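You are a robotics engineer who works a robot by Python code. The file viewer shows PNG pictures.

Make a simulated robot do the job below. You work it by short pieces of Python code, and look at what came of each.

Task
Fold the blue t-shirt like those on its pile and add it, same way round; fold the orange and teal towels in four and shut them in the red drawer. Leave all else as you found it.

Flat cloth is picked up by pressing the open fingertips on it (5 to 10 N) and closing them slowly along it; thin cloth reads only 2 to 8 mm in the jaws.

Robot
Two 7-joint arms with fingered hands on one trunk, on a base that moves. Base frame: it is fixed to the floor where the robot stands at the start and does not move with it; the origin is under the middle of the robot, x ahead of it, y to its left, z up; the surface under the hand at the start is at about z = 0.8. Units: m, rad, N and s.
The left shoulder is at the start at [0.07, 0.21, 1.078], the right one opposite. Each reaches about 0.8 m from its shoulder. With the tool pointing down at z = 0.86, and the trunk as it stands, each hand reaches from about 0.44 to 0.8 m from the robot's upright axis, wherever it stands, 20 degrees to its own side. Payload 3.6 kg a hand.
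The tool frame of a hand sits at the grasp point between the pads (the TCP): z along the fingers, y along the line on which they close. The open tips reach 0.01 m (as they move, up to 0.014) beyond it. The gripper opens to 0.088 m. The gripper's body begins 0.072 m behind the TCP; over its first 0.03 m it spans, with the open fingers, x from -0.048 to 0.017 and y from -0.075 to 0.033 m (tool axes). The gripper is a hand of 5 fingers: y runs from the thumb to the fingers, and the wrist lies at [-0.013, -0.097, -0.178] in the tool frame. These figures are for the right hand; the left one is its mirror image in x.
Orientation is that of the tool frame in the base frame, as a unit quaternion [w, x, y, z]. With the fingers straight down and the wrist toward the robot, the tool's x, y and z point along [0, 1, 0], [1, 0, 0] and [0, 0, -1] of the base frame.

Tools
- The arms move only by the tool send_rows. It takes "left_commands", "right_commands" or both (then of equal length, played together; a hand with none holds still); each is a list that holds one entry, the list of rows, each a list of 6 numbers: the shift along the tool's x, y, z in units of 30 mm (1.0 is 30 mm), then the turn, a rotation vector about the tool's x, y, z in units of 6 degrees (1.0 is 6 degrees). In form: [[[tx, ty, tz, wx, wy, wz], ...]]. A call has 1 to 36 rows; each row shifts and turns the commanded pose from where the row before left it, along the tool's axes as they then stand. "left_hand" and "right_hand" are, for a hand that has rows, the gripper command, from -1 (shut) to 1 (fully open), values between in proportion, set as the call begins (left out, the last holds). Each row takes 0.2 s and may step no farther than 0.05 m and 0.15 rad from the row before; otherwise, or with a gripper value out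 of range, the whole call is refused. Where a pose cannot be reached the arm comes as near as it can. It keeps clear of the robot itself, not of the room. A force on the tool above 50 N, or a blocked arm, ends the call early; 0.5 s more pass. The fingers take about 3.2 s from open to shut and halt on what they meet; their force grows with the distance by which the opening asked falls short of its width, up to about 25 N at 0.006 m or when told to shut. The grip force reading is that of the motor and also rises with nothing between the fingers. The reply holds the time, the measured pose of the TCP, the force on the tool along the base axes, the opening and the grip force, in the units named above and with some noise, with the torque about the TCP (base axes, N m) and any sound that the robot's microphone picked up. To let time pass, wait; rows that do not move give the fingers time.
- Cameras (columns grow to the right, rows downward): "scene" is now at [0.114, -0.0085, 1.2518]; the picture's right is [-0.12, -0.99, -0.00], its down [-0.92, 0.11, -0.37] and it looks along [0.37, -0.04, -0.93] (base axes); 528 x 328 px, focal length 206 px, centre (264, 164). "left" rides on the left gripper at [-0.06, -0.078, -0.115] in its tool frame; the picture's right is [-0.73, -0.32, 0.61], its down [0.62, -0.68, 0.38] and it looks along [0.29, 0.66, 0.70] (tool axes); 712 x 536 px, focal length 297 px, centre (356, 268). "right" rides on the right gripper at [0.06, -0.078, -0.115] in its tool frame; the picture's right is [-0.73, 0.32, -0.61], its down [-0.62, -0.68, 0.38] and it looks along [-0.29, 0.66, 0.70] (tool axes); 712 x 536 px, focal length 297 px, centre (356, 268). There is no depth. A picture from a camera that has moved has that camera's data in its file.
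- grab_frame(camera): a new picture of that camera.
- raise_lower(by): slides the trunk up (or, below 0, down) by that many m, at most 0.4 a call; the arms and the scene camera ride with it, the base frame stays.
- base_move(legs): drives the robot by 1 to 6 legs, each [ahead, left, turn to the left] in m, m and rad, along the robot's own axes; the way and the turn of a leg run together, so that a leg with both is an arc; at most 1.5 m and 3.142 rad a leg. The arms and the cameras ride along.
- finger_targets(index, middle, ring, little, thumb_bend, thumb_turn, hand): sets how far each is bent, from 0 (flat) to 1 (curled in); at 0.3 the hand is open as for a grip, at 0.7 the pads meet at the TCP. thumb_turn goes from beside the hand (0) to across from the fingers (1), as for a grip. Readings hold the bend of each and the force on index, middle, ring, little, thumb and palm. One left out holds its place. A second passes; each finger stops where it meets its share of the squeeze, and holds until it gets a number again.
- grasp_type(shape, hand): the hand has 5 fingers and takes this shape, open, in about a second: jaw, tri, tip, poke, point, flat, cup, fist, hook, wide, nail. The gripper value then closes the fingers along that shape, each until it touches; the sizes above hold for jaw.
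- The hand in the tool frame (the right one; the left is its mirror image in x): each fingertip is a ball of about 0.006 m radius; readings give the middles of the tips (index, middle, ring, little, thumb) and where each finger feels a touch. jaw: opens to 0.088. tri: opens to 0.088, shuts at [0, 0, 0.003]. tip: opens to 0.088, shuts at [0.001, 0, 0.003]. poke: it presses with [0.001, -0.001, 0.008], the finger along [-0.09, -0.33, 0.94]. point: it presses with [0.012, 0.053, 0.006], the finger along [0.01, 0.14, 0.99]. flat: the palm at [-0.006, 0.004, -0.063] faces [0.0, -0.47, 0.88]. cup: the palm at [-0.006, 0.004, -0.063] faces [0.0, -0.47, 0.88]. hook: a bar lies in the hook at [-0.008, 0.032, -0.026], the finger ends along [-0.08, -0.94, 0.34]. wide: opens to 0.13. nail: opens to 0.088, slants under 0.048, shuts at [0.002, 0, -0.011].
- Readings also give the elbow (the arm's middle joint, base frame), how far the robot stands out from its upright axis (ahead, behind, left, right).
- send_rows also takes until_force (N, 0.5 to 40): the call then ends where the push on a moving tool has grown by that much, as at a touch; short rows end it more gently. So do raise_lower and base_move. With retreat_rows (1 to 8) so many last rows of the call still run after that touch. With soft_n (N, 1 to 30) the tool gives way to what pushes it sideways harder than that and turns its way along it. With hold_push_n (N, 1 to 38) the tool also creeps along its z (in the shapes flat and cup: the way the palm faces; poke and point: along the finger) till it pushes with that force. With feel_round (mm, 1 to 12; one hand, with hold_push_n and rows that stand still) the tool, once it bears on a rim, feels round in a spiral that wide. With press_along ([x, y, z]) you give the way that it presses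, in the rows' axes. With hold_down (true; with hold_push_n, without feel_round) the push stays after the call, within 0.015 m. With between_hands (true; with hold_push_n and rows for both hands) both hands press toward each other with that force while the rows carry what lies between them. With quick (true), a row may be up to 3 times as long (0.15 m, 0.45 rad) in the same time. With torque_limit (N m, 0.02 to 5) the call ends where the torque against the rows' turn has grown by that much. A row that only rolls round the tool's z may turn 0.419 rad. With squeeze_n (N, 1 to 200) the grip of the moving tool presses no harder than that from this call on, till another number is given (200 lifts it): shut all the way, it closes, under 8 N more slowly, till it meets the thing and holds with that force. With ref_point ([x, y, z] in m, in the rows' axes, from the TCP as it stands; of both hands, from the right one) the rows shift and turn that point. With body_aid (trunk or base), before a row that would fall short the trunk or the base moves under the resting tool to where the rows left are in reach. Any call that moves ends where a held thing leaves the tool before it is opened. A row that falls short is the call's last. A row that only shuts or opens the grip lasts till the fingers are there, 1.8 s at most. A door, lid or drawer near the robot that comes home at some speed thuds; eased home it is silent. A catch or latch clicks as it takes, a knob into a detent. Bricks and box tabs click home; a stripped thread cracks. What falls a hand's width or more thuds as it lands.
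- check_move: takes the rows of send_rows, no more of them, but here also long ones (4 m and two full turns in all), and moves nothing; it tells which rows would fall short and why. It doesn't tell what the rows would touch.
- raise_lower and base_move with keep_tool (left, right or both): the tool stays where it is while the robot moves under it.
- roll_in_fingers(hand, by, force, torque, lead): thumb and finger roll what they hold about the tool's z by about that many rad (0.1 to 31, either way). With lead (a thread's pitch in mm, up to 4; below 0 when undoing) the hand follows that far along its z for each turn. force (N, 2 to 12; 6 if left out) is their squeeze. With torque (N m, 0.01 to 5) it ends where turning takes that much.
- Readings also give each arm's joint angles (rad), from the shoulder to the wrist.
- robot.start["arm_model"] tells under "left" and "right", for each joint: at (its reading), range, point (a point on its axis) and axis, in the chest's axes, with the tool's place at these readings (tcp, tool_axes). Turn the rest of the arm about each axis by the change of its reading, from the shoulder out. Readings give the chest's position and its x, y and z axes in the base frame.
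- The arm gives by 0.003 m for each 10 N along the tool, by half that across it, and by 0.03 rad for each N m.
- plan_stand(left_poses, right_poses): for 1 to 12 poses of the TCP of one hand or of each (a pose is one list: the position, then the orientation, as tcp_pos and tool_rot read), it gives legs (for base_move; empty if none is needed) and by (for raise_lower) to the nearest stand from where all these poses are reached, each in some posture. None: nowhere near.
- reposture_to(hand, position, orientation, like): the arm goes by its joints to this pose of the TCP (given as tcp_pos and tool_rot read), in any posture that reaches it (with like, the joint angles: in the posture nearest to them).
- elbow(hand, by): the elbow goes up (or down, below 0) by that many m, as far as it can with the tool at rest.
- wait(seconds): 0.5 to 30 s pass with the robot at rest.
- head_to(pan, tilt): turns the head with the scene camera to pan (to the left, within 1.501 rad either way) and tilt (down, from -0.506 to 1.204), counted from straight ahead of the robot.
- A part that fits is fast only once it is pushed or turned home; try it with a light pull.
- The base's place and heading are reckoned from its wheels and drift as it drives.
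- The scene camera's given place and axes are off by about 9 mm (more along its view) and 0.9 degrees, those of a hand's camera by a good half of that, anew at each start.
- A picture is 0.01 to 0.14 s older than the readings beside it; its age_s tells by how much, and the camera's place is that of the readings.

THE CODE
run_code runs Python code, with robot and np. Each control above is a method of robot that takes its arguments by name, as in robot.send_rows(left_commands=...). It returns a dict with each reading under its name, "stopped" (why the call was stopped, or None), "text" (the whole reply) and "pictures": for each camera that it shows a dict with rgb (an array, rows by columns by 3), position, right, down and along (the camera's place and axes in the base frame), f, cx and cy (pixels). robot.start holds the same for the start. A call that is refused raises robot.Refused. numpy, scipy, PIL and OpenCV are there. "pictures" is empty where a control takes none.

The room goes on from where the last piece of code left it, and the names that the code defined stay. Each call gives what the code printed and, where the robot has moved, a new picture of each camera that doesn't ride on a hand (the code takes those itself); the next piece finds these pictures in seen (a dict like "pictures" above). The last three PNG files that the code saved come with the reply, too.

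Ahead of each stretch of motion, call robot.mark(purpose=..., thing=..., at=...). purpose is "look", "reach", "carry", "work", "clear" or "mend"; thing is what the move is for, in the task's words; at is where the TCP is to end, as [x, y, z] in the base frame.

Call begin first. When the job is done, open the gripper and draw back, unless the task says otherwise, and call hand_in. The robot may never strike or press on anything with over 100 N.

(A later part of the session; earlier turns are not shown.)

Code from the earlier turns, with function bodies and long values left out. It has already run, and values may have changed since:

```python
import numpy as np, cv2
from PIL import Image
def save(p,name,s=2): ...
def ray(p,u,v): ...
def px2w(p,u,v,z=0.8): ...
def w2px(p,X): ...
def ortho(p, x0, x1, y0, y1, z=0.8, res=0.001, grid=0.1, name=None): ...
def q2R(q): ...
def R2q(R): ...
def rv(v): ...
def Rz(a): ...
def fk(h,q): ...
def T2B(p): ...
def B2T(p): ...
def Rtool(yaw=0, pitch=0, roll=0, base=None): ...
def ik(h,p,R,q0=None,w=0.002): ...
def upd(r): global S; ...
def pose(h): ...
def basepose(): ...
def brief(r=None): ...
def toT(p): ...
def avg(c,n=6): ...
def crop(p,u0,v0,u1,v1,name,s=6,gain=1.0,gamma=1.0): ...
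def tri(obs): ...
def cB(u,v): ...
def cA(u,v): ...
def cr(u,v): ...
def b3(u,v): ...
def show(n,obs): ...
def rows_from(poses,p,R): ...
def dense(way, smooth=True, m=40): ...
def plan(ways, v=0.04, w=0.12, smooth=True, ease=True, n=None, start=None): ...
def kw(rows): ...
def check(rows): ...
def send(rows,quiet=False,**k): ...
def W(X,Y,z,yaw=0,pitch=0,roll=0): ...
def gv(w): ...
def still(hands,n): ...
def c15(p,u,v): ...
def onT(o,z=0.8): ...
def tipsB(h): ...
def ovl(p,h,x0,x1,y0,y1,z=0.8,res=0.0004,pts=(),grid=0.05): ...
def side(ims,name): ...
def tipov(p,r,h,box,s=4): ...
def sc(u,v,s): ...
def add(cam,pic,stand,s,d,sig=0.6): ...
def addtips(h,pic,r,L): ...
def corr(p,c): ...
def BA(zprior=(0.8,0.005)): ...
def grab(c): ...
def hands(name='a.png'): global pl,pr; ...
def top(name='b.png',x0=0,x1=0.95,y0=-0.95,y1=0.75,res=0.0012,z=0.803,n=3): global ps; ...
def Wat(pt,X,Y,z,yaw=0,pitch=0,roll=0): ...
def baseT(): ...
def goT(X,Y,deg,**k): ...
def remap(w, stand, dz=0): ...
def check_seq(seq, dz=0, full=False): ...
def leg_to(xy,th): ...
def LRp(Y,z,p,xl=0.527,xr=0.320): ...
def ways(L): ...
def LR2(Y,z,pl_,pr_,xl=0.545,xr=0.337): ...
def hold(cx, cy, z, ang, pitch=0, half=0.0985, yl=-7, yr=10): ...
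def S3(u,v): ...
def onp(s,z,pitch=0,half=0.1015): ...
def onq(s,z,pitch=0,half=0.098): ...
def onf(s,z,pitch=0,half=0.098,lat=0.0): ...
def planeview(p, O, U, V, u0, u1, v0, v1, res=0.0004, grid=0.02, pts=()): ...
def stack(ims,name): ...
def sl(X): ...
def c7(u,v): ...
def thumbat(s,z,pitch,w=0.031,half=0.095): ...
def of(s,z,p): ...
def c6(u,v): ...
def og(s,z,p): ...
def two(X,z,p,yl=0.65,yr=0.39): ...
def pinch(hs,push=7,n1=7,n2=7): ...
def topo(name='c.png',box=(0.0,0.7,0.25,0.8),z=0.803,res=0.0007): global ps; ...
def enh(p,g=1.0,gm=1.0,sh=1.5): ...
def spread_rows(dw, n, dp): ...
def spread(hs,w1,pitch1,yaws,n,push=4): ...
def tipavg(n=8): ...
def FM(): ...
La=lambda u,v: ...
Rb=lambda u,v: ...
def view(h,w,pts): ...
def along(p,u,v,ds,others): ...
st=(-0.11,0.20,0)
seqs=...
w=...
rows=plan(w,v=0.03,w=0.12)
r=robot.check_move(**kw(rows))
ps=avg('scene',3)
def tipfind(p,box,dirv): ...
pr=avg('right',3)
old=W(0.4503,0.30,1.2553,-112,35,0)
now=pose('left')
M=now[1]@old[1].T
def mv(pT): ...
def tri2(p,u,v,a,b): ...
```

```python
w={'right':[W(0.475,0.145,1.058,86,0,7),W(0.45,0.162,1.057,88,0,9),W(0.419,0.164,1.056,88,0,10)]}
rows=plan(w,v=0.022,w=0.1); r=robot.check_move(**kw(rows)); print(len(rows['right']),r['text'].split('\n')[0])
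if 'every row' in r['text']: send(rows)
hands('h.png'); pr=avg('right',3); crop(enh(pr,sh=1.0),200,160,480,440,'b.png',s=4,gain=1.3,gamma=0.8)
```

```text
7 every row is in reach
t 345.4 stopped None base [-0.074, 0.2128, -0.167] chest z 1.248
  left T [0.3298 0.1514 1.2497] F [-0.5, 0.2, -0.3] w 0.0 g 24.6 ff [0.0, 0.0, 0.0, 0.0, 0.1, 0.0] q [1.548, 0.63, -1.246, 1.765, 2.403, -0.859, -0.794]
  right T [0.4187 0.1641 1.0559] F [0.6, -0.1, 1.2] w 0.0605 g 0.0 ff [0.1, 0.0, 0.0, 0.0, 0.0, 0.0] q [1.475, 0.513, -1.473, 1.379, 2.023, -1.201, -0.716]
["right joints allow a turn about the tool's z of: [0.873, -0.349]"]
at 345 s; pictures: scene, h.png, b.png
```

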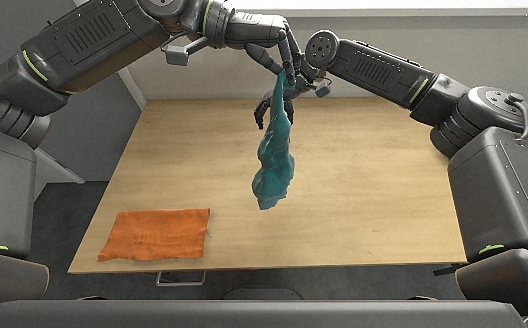

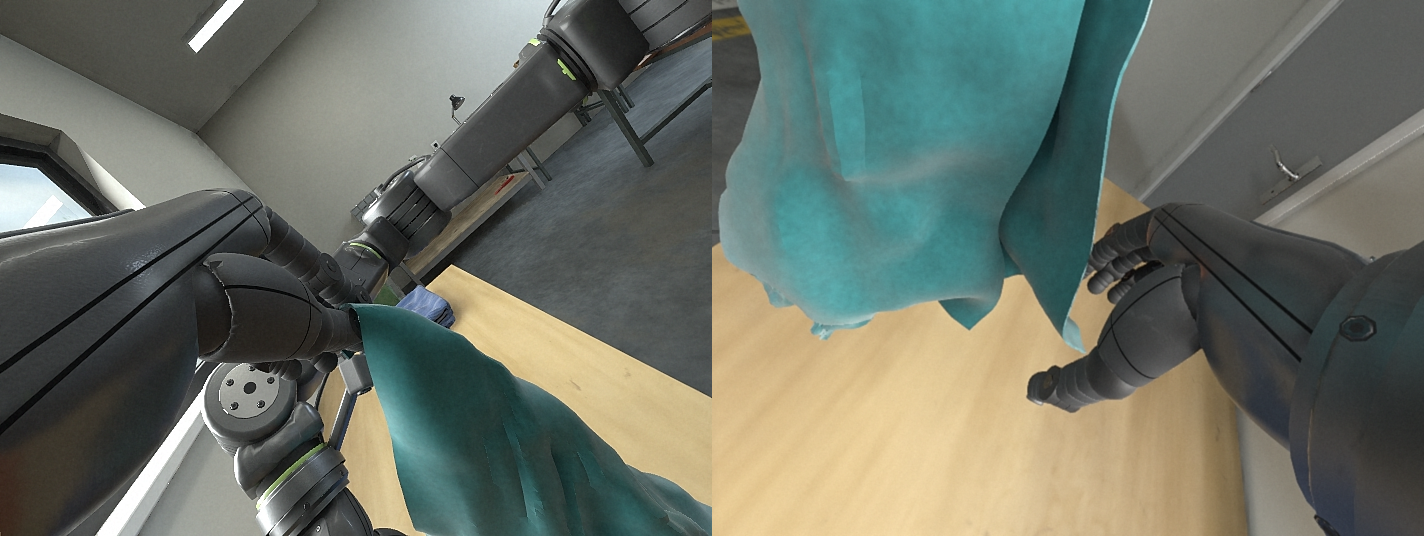

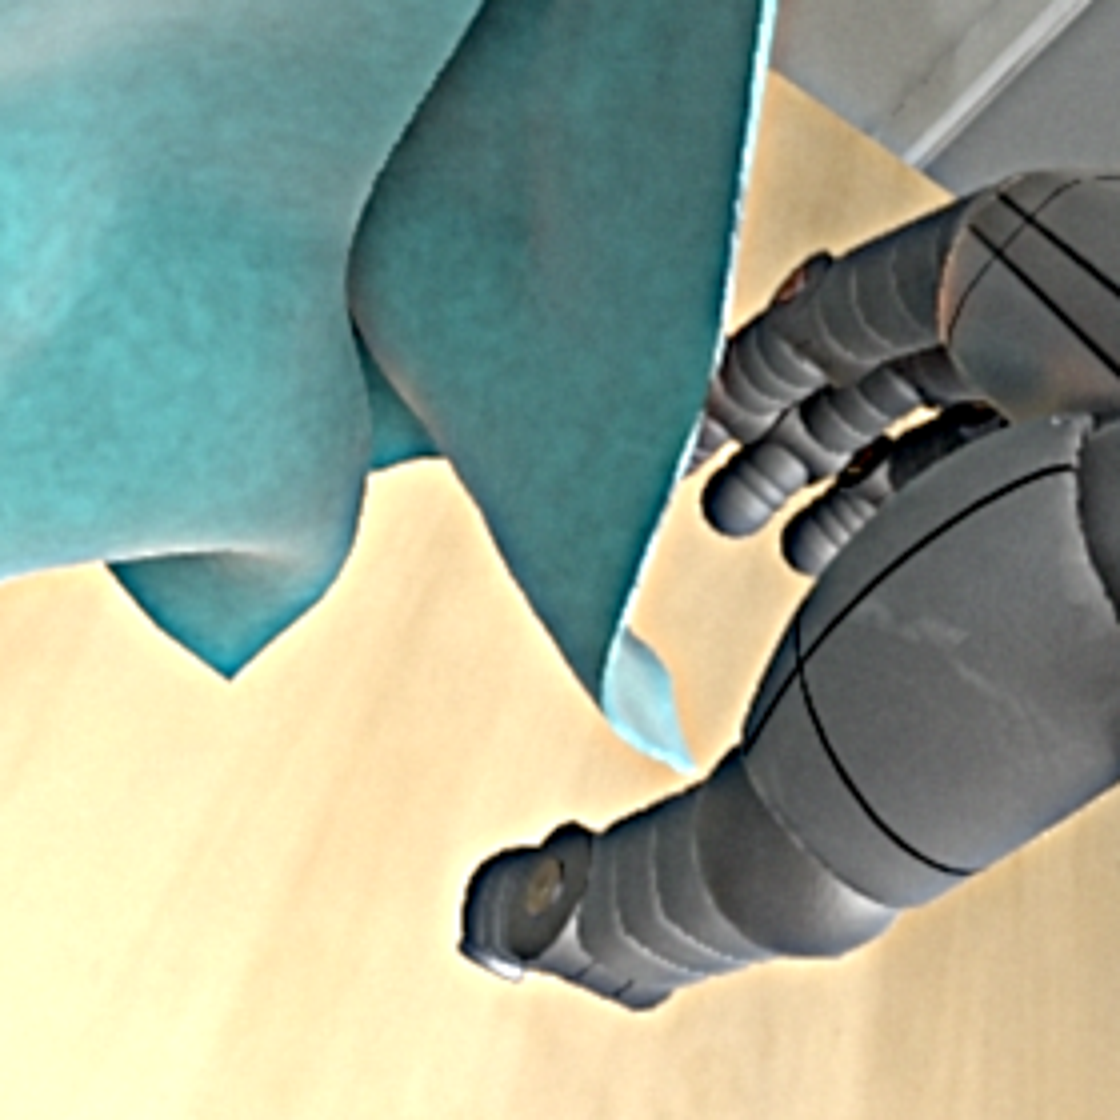

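```python
def camat(p,h,w):
    p0,R0_=pose(h); M=w[1]@R0_.T; q=dict(p); q['position']=M@(np.array(p['position'])-p0)+w[0]
    for k in ['right','down','along']: q[k]=M@np.array(p[k])
    return q
q=camat(pr,'right',W(0.4901,0.0867,1.0606,78,3,0))
p0,Rr=pose('right')
for n,a,b in [('tip',(100+772/4-.5,738/4-.5),(200+693/4-.5,160+772/4-.5)),('bend',(100+680/4-.5,600/4-.5),(200+603/4-.5,160+700/4-.5)),('E',(100+328/4-.5,722/4-.5),(200+232/4-.5,160+682/4-.5)),('low',(100+755/4-.5,680/4-.5),(200+655/4-.5,160+660/4-.5))]:
    X=show(n,[(q,*a),(pr,*b)]); print('   tool',np.round(Rr.T@(T2B(X)-p0),3))
```

```text
tip [0.433 0.154 1.056] [0.0007, 0.0007]
   tool [-0.014 -0.01  -0.003]
bend [0.413 0.147 1.072] [0.0004, 0.0004]
   tool [ 0.008 -0.017 -0.015]
E [0.379 0.157 1.006] [0.0006, 0.0006]
   tool [ 0.03  -0.009  0.056]
low [0.427 0.171 1.05 ] [0.0018, 0.0018]
   tool [-0.009  0.007  0.005]
at 345 s; pictures: none, as the robot has not moved
```

```python
robot.mark(purpose='work',thing='teal towel',at=[float(x) for x in W(0.414,0.158,1.057)[0]])
rows={'right':[[0.005/0.03/3,-0.006/0.03/3,-0.001/0.03/3,0,0,0]]*3+[[0.]*6]*9}
send(rows,right_hand=-1)
hands('h.png'); pr=avg('right',3); crop(enh(pr,sh=1.0),200,160,480,440,'b.png',s=4,gain=1.3,gamma=0.8)
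```

```text
t 348.3 stopped None base [-0.074, 0.2128, -0.167] chest z 1.248
  left T [0.3299 0.1516 1.2496] F [-0.5, 0.5, -0.2] w 0.0 g 25.0 ff [0.1, 0.0, 0.1, 0.0, 0.0, 0.0] q [1.548, 0.63, -1.246, 1.766, 2.403, -0.859, -0.794]
  right T [0.4137 0.1579 1.0577] F [0.0, 0.2, 0.6] w 0.0 g 25.3 ff [0.1, 0.0, 0.1, 0.1, 0.0, 0.1] q [1.475, 0.539, -1.47, 1.414, 2.021, -1.204, -0.707]
["right joints allow a turn about the tool's z of: [1.047, -0.524]"]
at 349 s; pictures: scene, h.png, b.png
```

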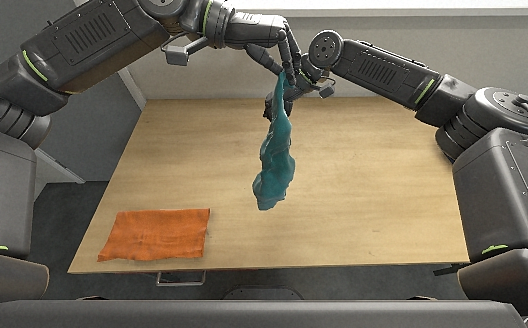

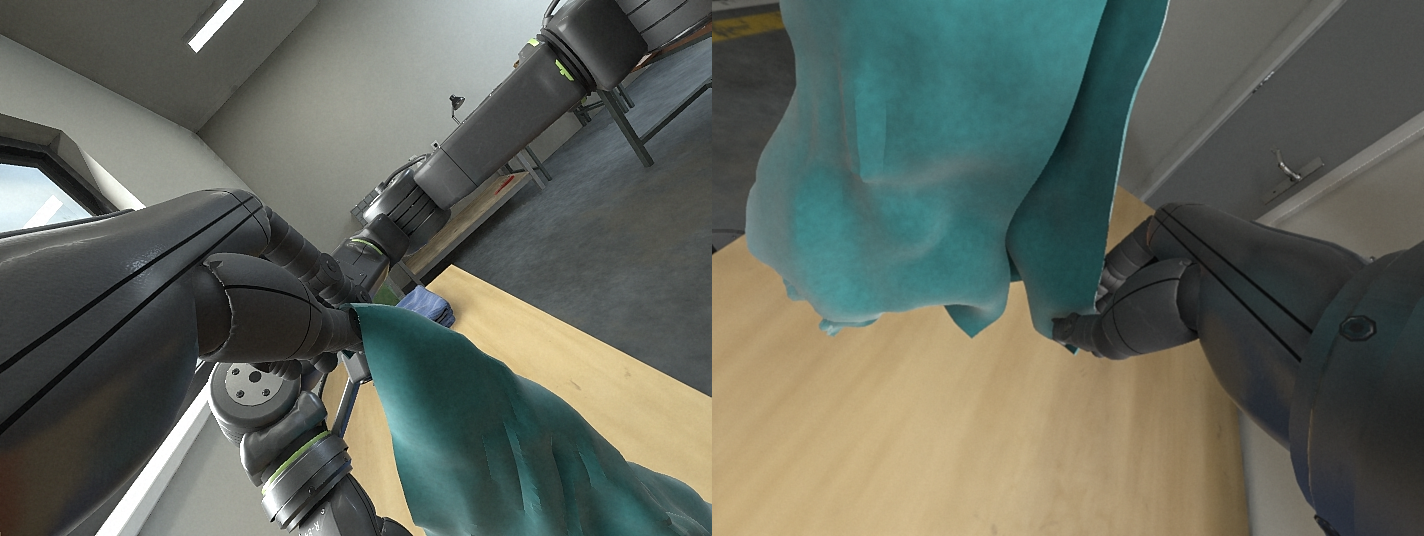

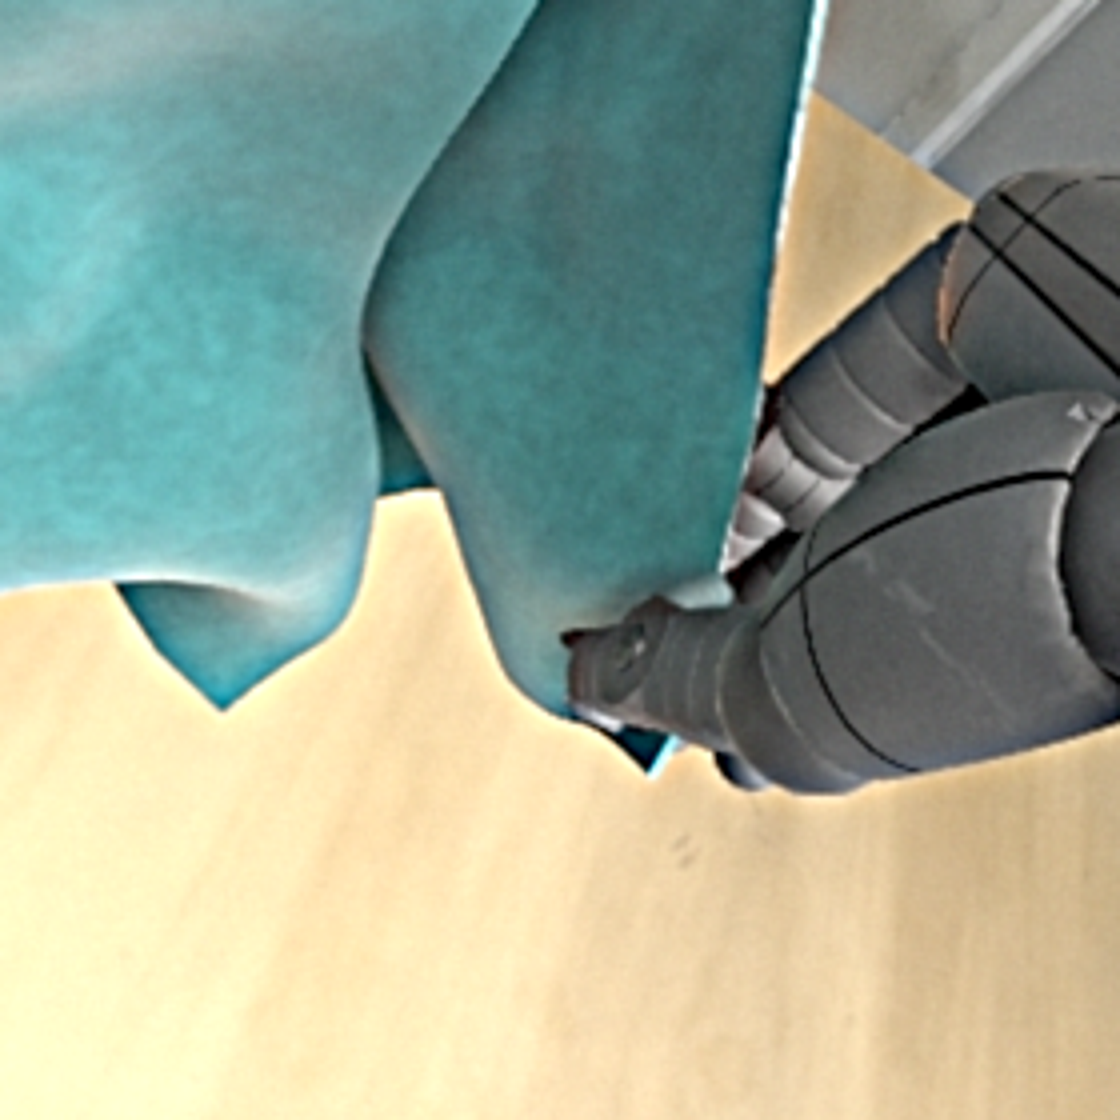

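```python
w={'left':[W(0.285,0.11,1.215,-102,25,0),W(0.245,0.05,1.16,-104,12,0)],'right':[W(0.46,0.11,1.10,89,0,5),W(0.47,0.05,1.16,90,0,0)]}
rows=plan(w,v=0.025,w=0.1); r=robot.check_move(**kw(rows)); print(len(rows['right']),r['text'].split('\n')[0])
robot.mark(purpose='work',thing='teal towel',at=[float(x) for x in w['left'][-1][0]])
if 'every row' in r['text']: send(rows)
hands('h.png'); ps=avg('scene',3); crop(enh(ps,sh=0.8),200,0,440,260,'a.png',s=4,gain=1.3,gamma=0.8)
```

```text
8 every row is in reach
t 351.4 stopped None base [-0.074, 0.2128, -0.167] chest z 1.2479
  left T [0.2459 0.0495 1.1595] F [5.5, -0.9, -0.6] w 0.0 g 25.5 ff [0.0, 0.0, 0.0, 0.0, 0.0, 0.1] q [1.815, 0.278, -1.613, 1.854, 2.091, -0.716, -0.391]
  right T [0.4689 0.0488 1.1603] F [-5.3, 0.1, 0.1] w 0.0 g 25.2 ff [0.0, 0.0, 0.0, 0.0, 0.0, 0.0] q [1.801, 0.66, -1.665, 1.218, 2.274, -1.33, -1.051]
["left joints allow a turn about the tool's z of: [1.222, -0.349]", "right joints allow a turn about the tool's z of: [2.793, -0.175]"]
at 352 s; pictures: scene, h.png, a.png
```

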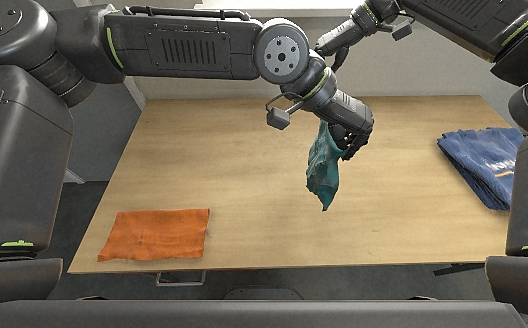

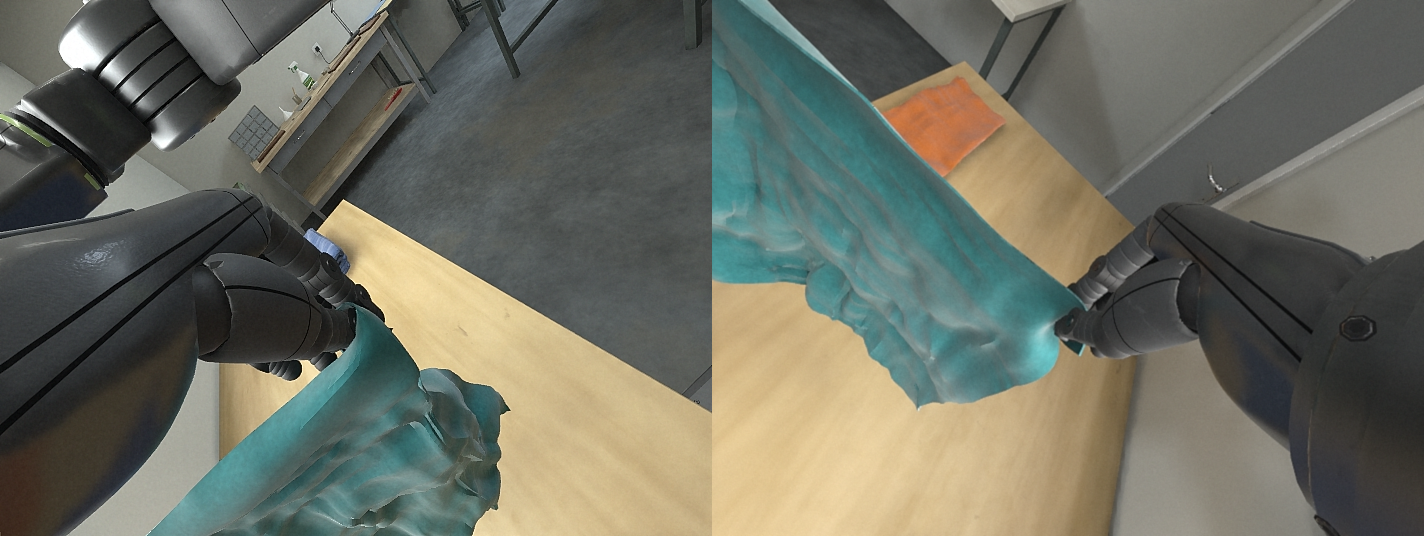

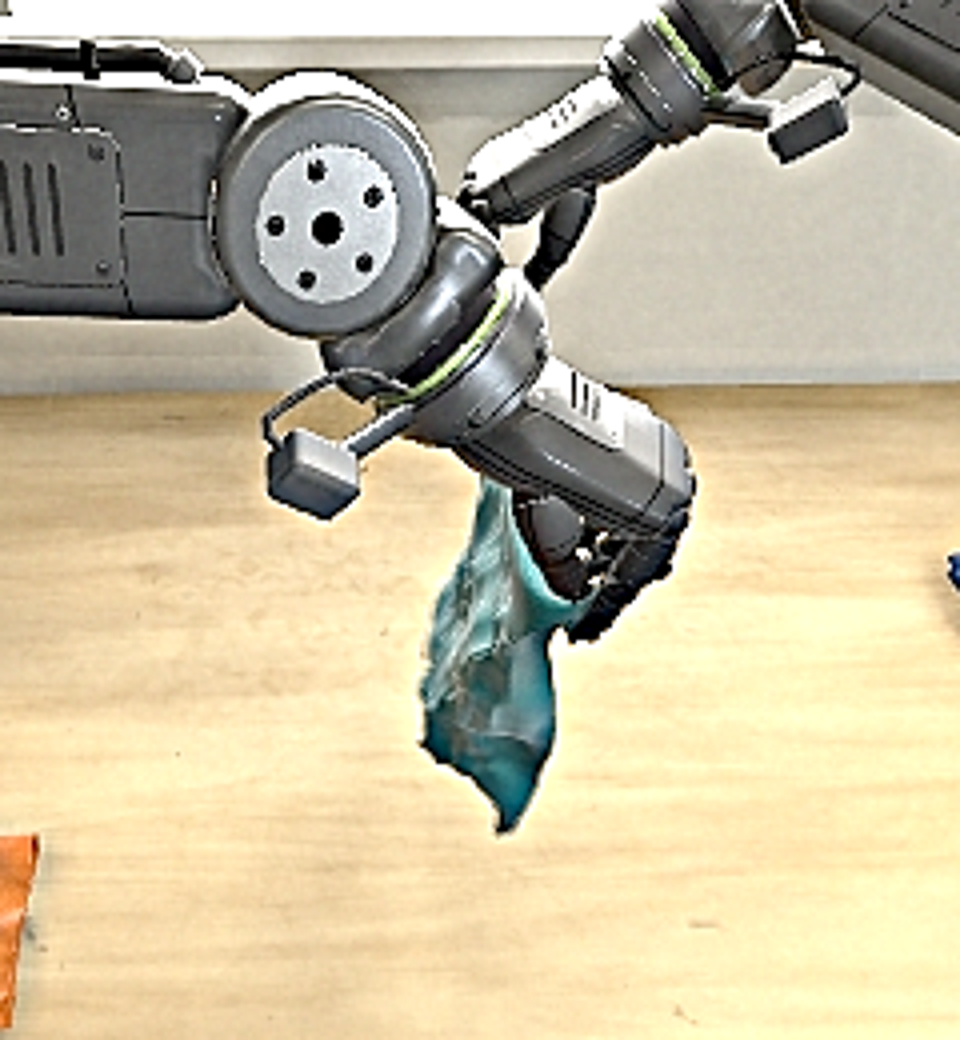

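```python
pl=avg('left',3); pr=avg('right',3); ps=avg('scene',3)
side([Image.fromarray(pl['rgb']),Image.fromarray(pr['rgb'])],'h.png')
E=show('E',[(pl,510,409),(ps,200+505/4-.5,830/4-.5)])
side([planeview(pr,(0,0.06,0),(1,0,0),(0,0,1),0.15,0.55,0.80,1.2,res=0.0007,grid=0.05),planeview(pl,(0,0.06,0),(1,0,0),(0,0,1),0.15,0.55,0.80,1.2,res=0.0007,grid=0.05)],'o.png')
A=pose('right')[0]
along(pr,206,408,[0.36,0.40,0.44,0.48],[ps,pl])
```

```text
Traceback (most recent call last):
  File "code125", line 2, in <module>
    side([Image.fromarray(pl['rgb']),Image.fromarray(pr['rgb'])],'h.png')
          ~~~~~~~~~~~~~~~^^^^^^^^^^^
TypeError: Cannot handle this data type: (1, 1, 3), <f8
at 356 s; pictures: none, as the robot has not moved
```

```python
hands('h.png'); ps=avg('scene',3)
E=show('E',[(pl,510,409),(ps,200+505/4-.5,830/4-.5)])
side([planeview(pr,(0,0.06,0),(1,0,0),(0,0,1),0.15,0.55,0.80,1.2,res=0.0007,grid=0.05),planeview(pl,(0,0.06,0),(1,0,0),(0,0,1),0.15,0.55,0.80,1.2,res=0.0007,grid=0.05)],'o.png')
A=pose('right')[0]
along(pr,206,408,[0.36,0.40,0.44,0.48],[ps,pl])
```

```text
E [0.241 0.026 0.932] [0.0009, 0.0009]
0.36 [0.471 0.02  0.927] dist 0.235 [[315.6, 142.4], [351.7, 565.1]]
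0.4 [0.479 0.026 0.888] dist 0.273 [[311.3, 148.2], [373.3, 575.0]]
0.44 [0.486 0.032 0.849] dist 0.312 [[307.4, 153.4], [392.7, 583.9]]
0.48 [0.493 0.037 0.81 ] dist 0.351 [[303.9, 158.2], [410.3, 592.0]]
at 360 s; pictures: h.png, o.png
```

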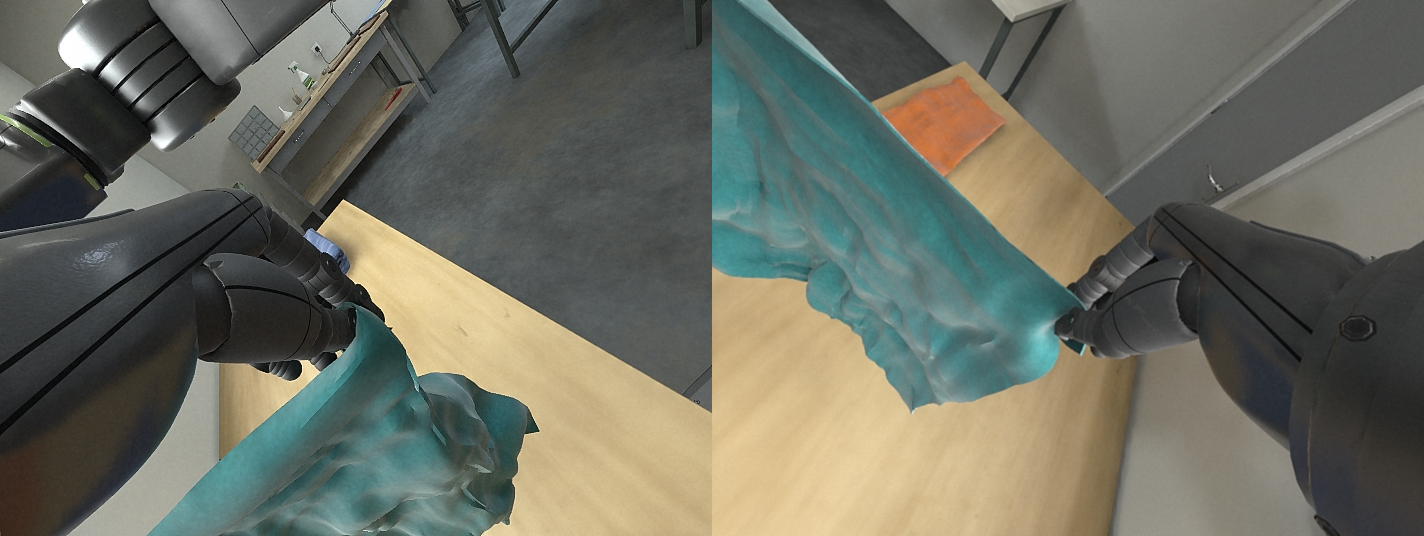

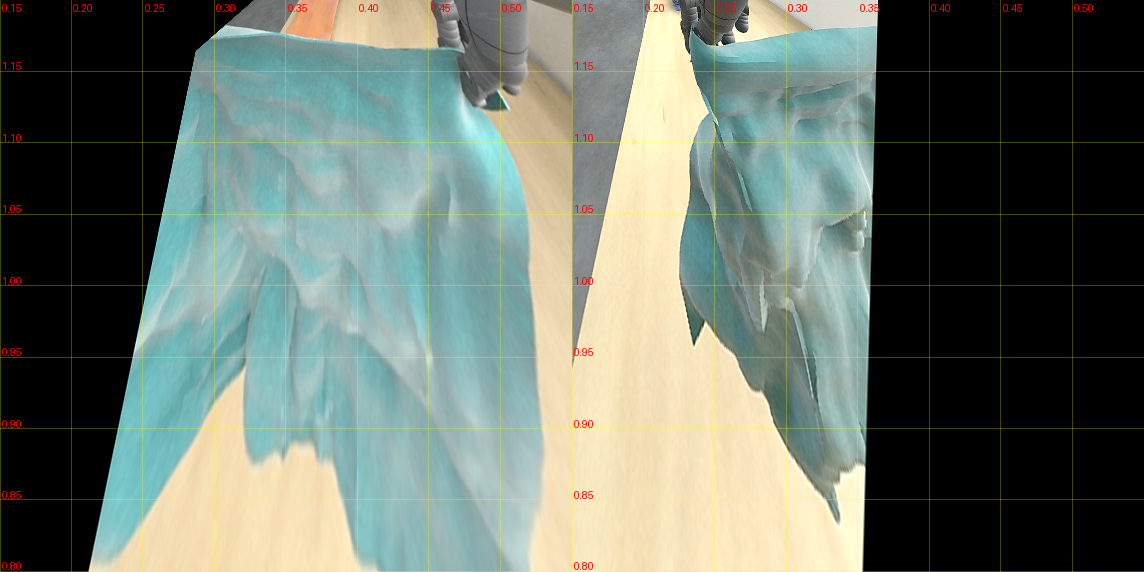

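```python
def two(xc,y,z,sep,pl_=10,pr_=0,yl=-108,yr=90): return {'left':W(xc-sep/2,y,z,yl,pl_,0),'right':W(xc+sep/2,y,z,yr,pr_,0)}
seq=[two(0.35,0.01,1.135,0.216),two(0.345,-0.025,1.08,0.216),two(0.34,0.01,1.01,0.216),two(0.335,0.10,0.92,0.217),two(0.33,0.19,0.86,0.218),two(0.33,0.27,0.835,0.218,10,-5,-112,88)]
rows=plan(ways(seq),v=0.022,w=0.1); r=robot.check_move(**kw(rows)); print(len(rows['right']),[l for l in r['text'].split('\n') if 'fingertips' not in l])
robot.mark(purpose='carry',thing='teal towel',at=[float(x) for x in seq[-1]['left'][0]])
if 'every row' in r['text']: 
    send(rows)
    hands('h.png'); topo('t.png',(0.08,0.6,-0.12,0.42),0.803,0.0007)
```

```text
25 ['every row is in reach']
t 369.8 stopped None base [-0.074, 0.2128, -0.167] chest z 1.2477
  left T [0.2182 0.2696 0.8355] F [2.1, -0.5, -1.2] w 0.0 g 24.8 ff [0.0, 0.0, 0.1, 0.0, 0.0, 0.0] q [1.161, 0.799, -1.92, 1.866, 2.018, -0.614, -1.386]
  right T [0.4378 0.2705 0.8344] F [-1.7, 0.0, 0.6] w 0.0 g 24.4 ff [0.0, 0.0, 0.1, 0.0, 0.1, 0.1] q [1.253, 0.035, -1.854, 0.841, 2.023, -0.757, -0.983]
["left joints allow a turn about the tool's z of: [3.491, -0.349]", "right joints allow a turn about the tool's z of: [0.349, -0.175]"]
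at 370 s; pictures: scene, h.png, t.png
```

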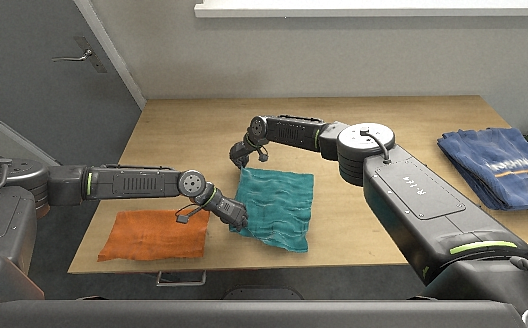

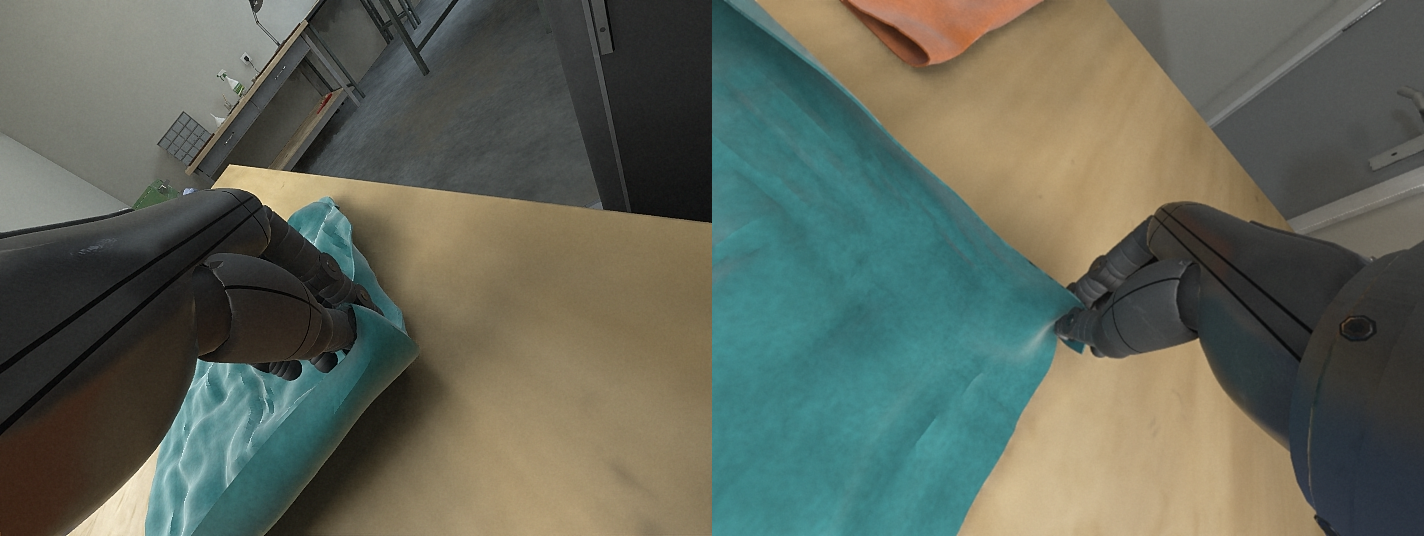

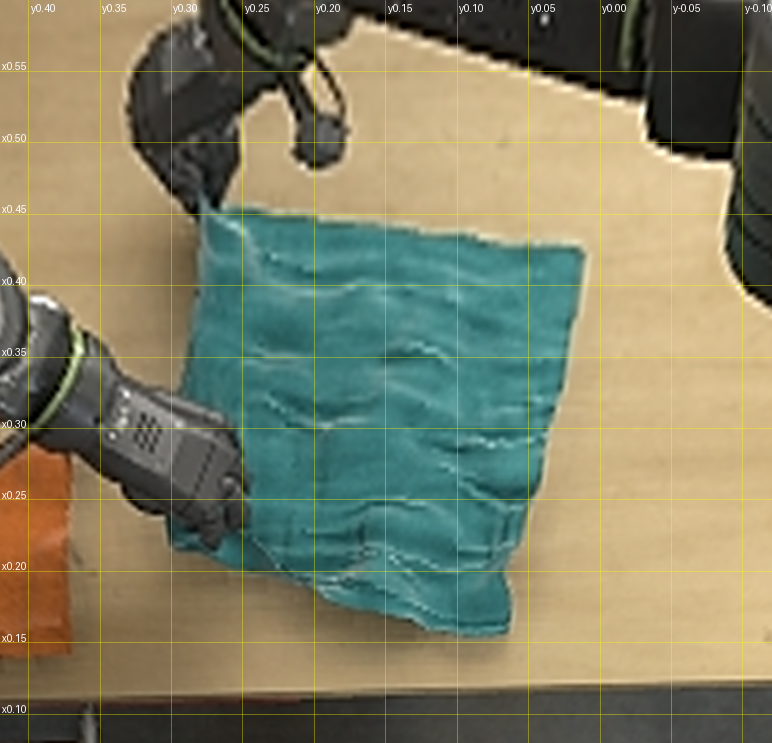

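```python
w={'left':[W(0.218,0.272,0.824,-118,8,0)],'right':[W(0.437,0.272,0.822,88,-5,0)]}
rows=plan(w,n=2); rows={h:rows[h]+[[0.]*6]*3 for h in rows}
r=robot.check_move(**kw(rows)); print([l for l in r['text'].split('\n') if 'fingertips' not in l])
robot.mark(purpose='clear',thing='teal towel',at=[float(x) for x in W(0.17,0.31,0.86)[0]])
send(rows,left_hand=gv(0.025))
hands('h.png'); pl=avg('left',3); crop(enh(pl,sh=0.8),180,180,520,500,'a.png',s=3,gain=1.4,gamma=0.8)
```

```text
['every row is in reach']
t 371.5 stopped None base [-0.074, 0.2128, -0.167] chest z 1.2477
  left T [0.2181 0.2719 0.8237] F [-0.1, -0.9, -0.3] w 0.0211 g 3.9 ff [0.1, 0.0, 0.1, 0.0, 0.1, 0.0] q [1.166, 0.752, -1.932, 1.82, 1.984, -0.677, -1.424]
  right T [0.4366 0.2725 0.8222] F [-0.8, 0.6, 1.0] w 0.0 g 25.5 ff [0.1, 0.1, 0.1, 0.1, 0.1, 0.0] q [1.22, 0.012, -1.845, 0.792, 2.018, -0.754, -1.004]
["left joints allow a turn about the tool's z of: [3.316, -0.349]", "right joints allow a turn about the tool's z of: [0.349, -0.175]"]
at 372 s; pictures: scene, h.png, a.png
```

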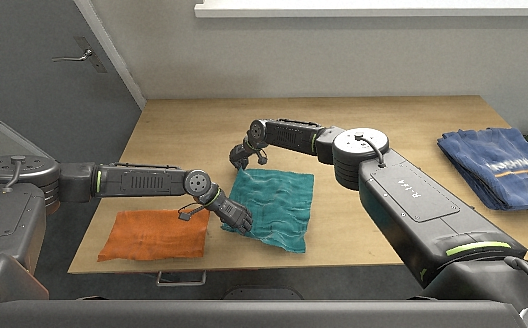

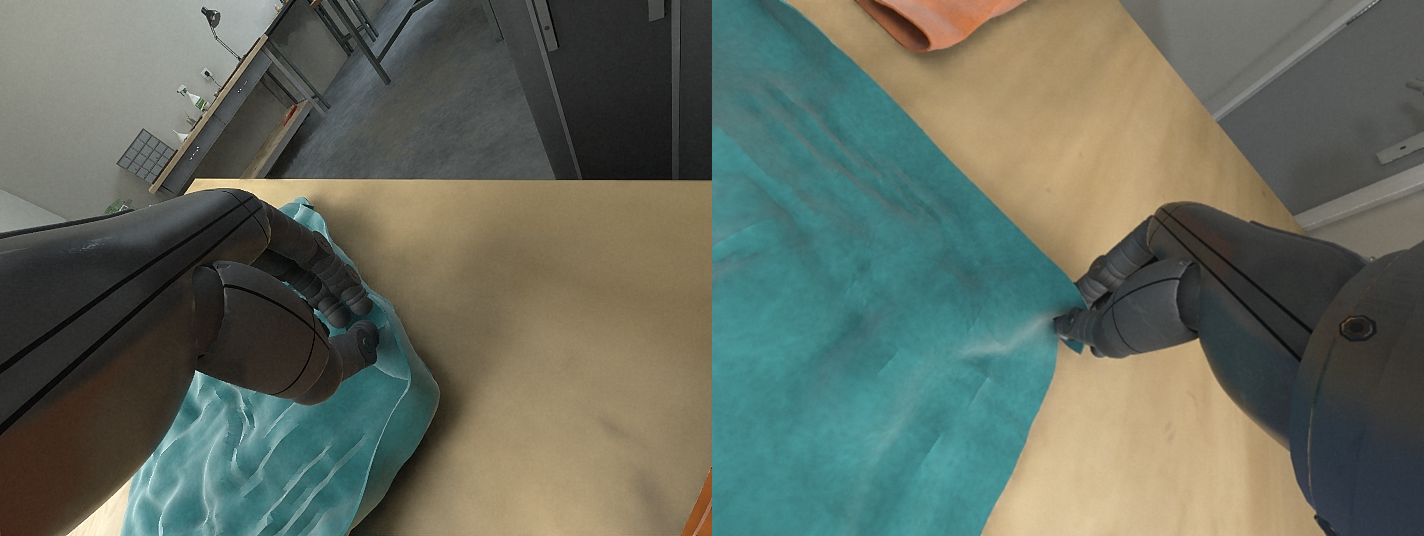

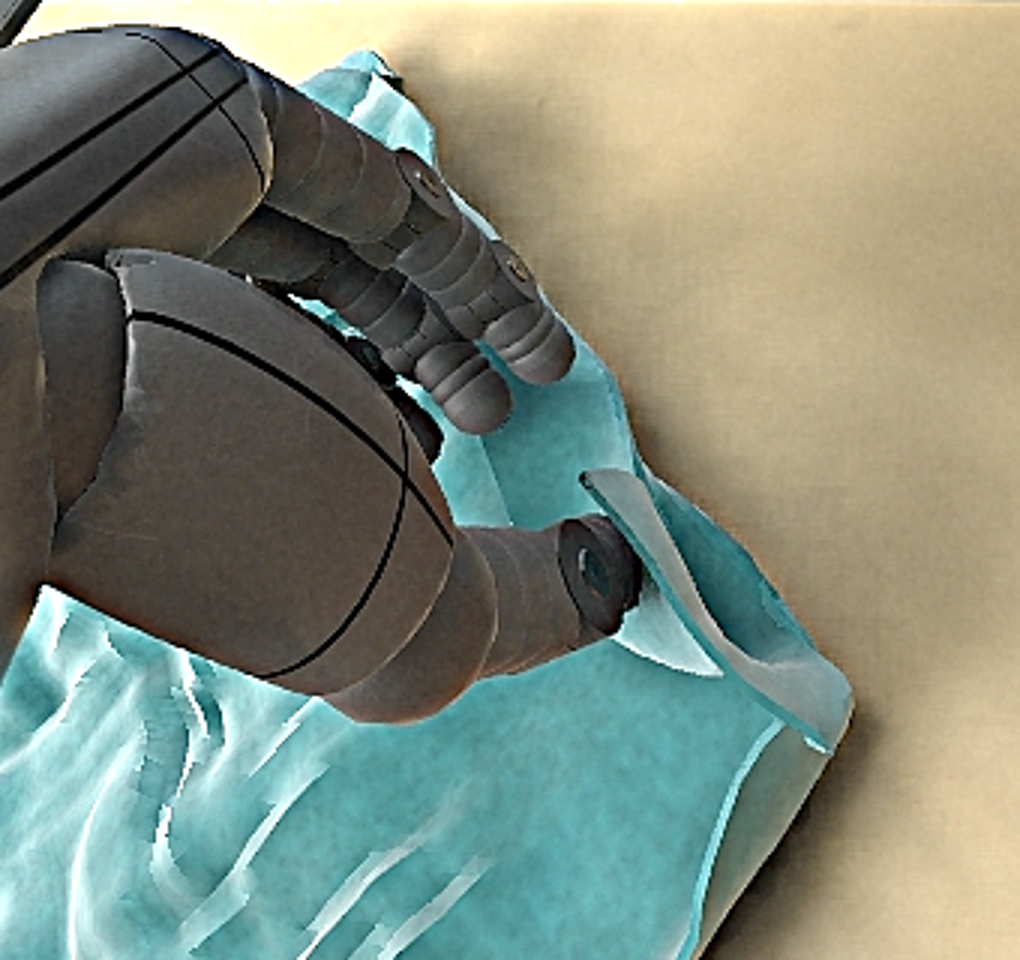

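```python
w={'left':[W(0.195,0.285,0.821,-118,8,0),W(0.165,0.305,0.822,-116,8,0),W(0.16,0.31,0.87,-108,6,0)]}
rows=plan(w,v=0.018); r=robot.check_move(**kw(rows)); print(len(rows['left']),[l for l in r['text'].split('\n') if 'fingertips' not in l])
if 'every row' in r['text']:
    send(rows)
    hands('h.png'); topo('t.png',(0.08,0.6,-0.12,0.42),0.803,0.0007)
```

```text
8 ['every row is in reach']
t 374.2 stopped None base [-0.074, 0.2128, -0.167] chest z 1.2473
  left T [0.1598 0.3101 0.8701] F [0.4, -0.6, -1.1] w 0.0242 g 0.1 ff [0.0, 0.0, 0.1, 0.1, 0.0, 0.1] q [1.297, 1.018, -2.079, 2.21, 1.676, -0.531, -1.028]
  right T [0.4366 0.2724 0.8222] F [-0.4, 0.4, 1.0] w 0.0 g 25.4 ff [0.0, 0.1, 0.0, 0.1, 0.1, 0.1] q [1.222, 0.012, -1.845, 0.792, 2.019, -0.754, -1.004]
["left joints allow a turn about the tool's z of: [3.491, -0.175]"]
at 374 s; pictures: scene, h.png, t.png
```

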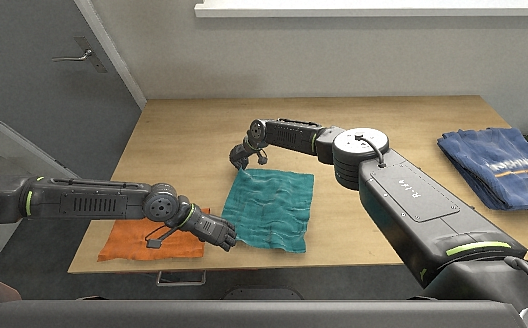

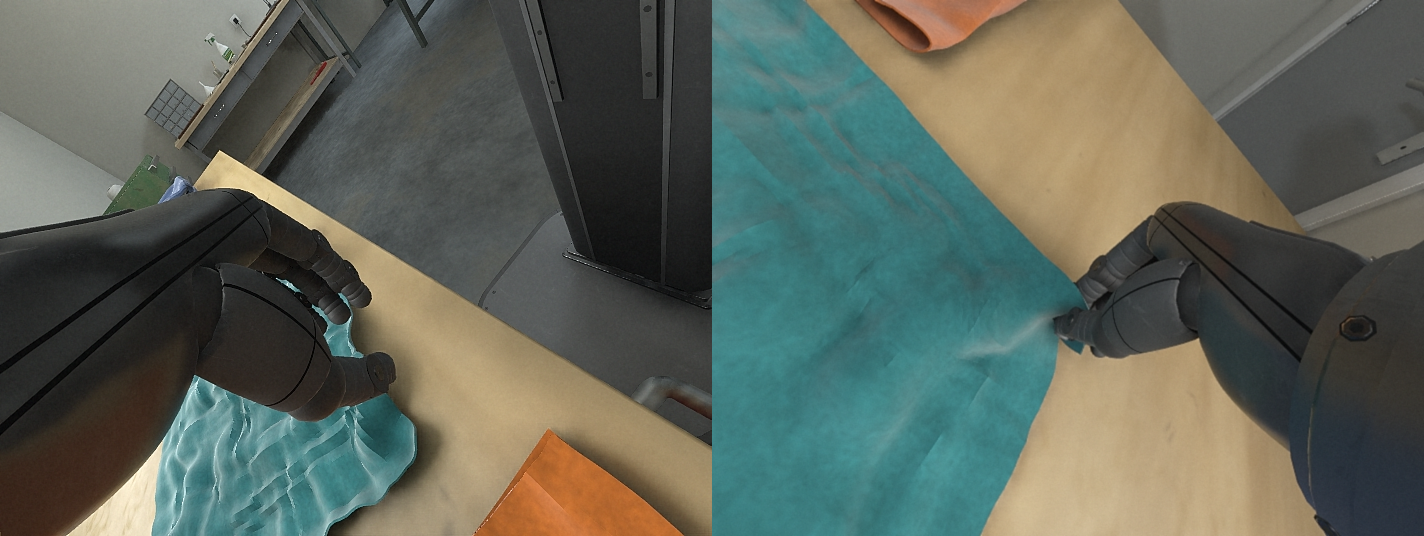

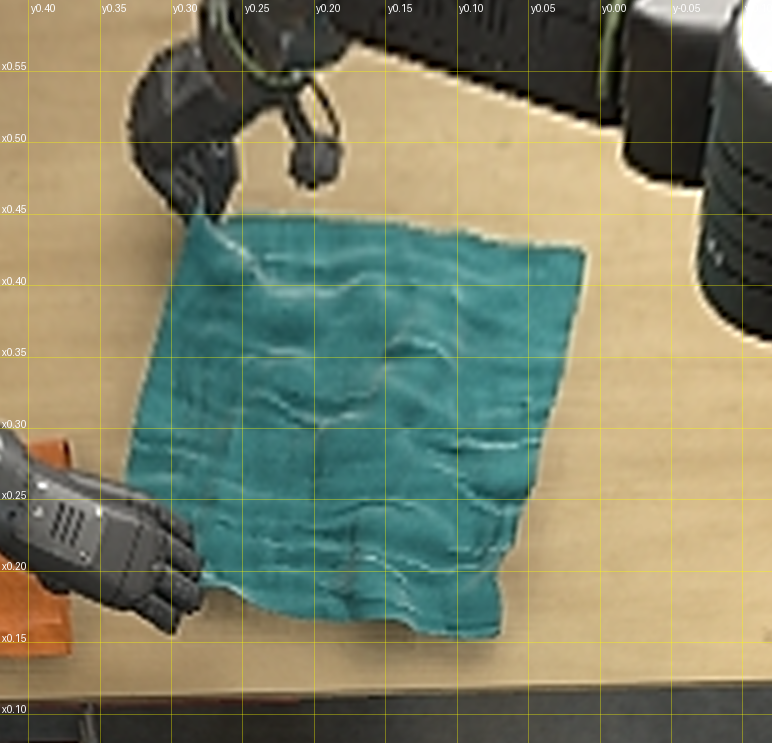

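```python
robot.mark(purpose='clear',thing='teal towel',at=[float(x) for x in W(0.45,0.28,0.88)[0]])
send(still(['right'],3),right_hand=gv(0.03),quiet=True)
w={'left':[W(0.16,0.32,0.90,-95,5,0),W(0.22,0.34,0.92,-55,3,0),W(0.315,0.285,0.90,-16,1,0)],
   'right':[W(0.45,0.28,0.875,85,-2,0),W(0.40,0.14,0.92,45,0,0),W(0.28,0.08,0.90,-6,1,0)]}
rows=plan(w,v=0.035,w=0.13); r=robot.check_move(**kw(rows)); print(len(rows['left']),[l for l in r['text'].split('\n') if 'fingertips' not in l])
```

```text
16 ['every row is in reach']
at 376 s; pictures: scene
```

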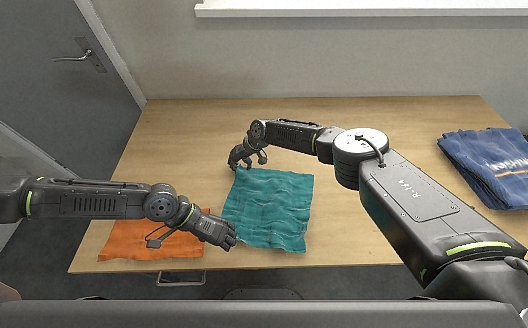

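```python
robot.mark(purpose='reach',thing='teal towel',at=[float(x) for x in W(0.335,0.27,0.812)[0]])
send({h:rows[h][:3] for h in rows},quiet=True); 
pre=grab('scene')
send({h:rows[h][3:] for h in rows},left_hand=gv(0.058),right_hand=gv(0.058))
hands('h.png'); topo('t.png',(0.08,0.55,-0.06,0.42),0.803,0.0006)
side([ovl(enh(pl,1.2,0.8,0.8),'left',0.1,0.52,-0.03,0.40,z=0.803,res=0.0006),ovl(enh(pr,1.2,0.8,0.8),'right',0.1,0.52,-0.03,0.40,z=0.803,res=0.0006)],'o.png')
```

```text
t 380.1 stopped None base [-0.074, 0.2128, -0.167] chest z 1.2487
  left T [0.315  0.2846 0.901 ] F [0.2, 0.0, -1.2] w 0.0577 g 0.1 ff [0.0, 0.1, 0.1, 0.0, 0.0, 0.0] q [1.004, 0.791, -1.592, 2.213, 0.347, -1.26, 1.312]
  right T [0.2794 0.0781 0.8996] F [-0.7, 0.7, 0.7] w 0.0581 g 0.0 ff [0.1, 0.1, 0.0, 0.1, 0.0, 0.0] q [1.553, 0.627, -2.281, 2.339, 0.393, -1.407, 2.166]
["left joints allow a turn about the tool's z of: [1.047, -0.175]", "right joints allow a turn about the tool's z of: [0.698, -1.222]"]
at 380 s; pictures: scene, h.png, t.png, o.png
```

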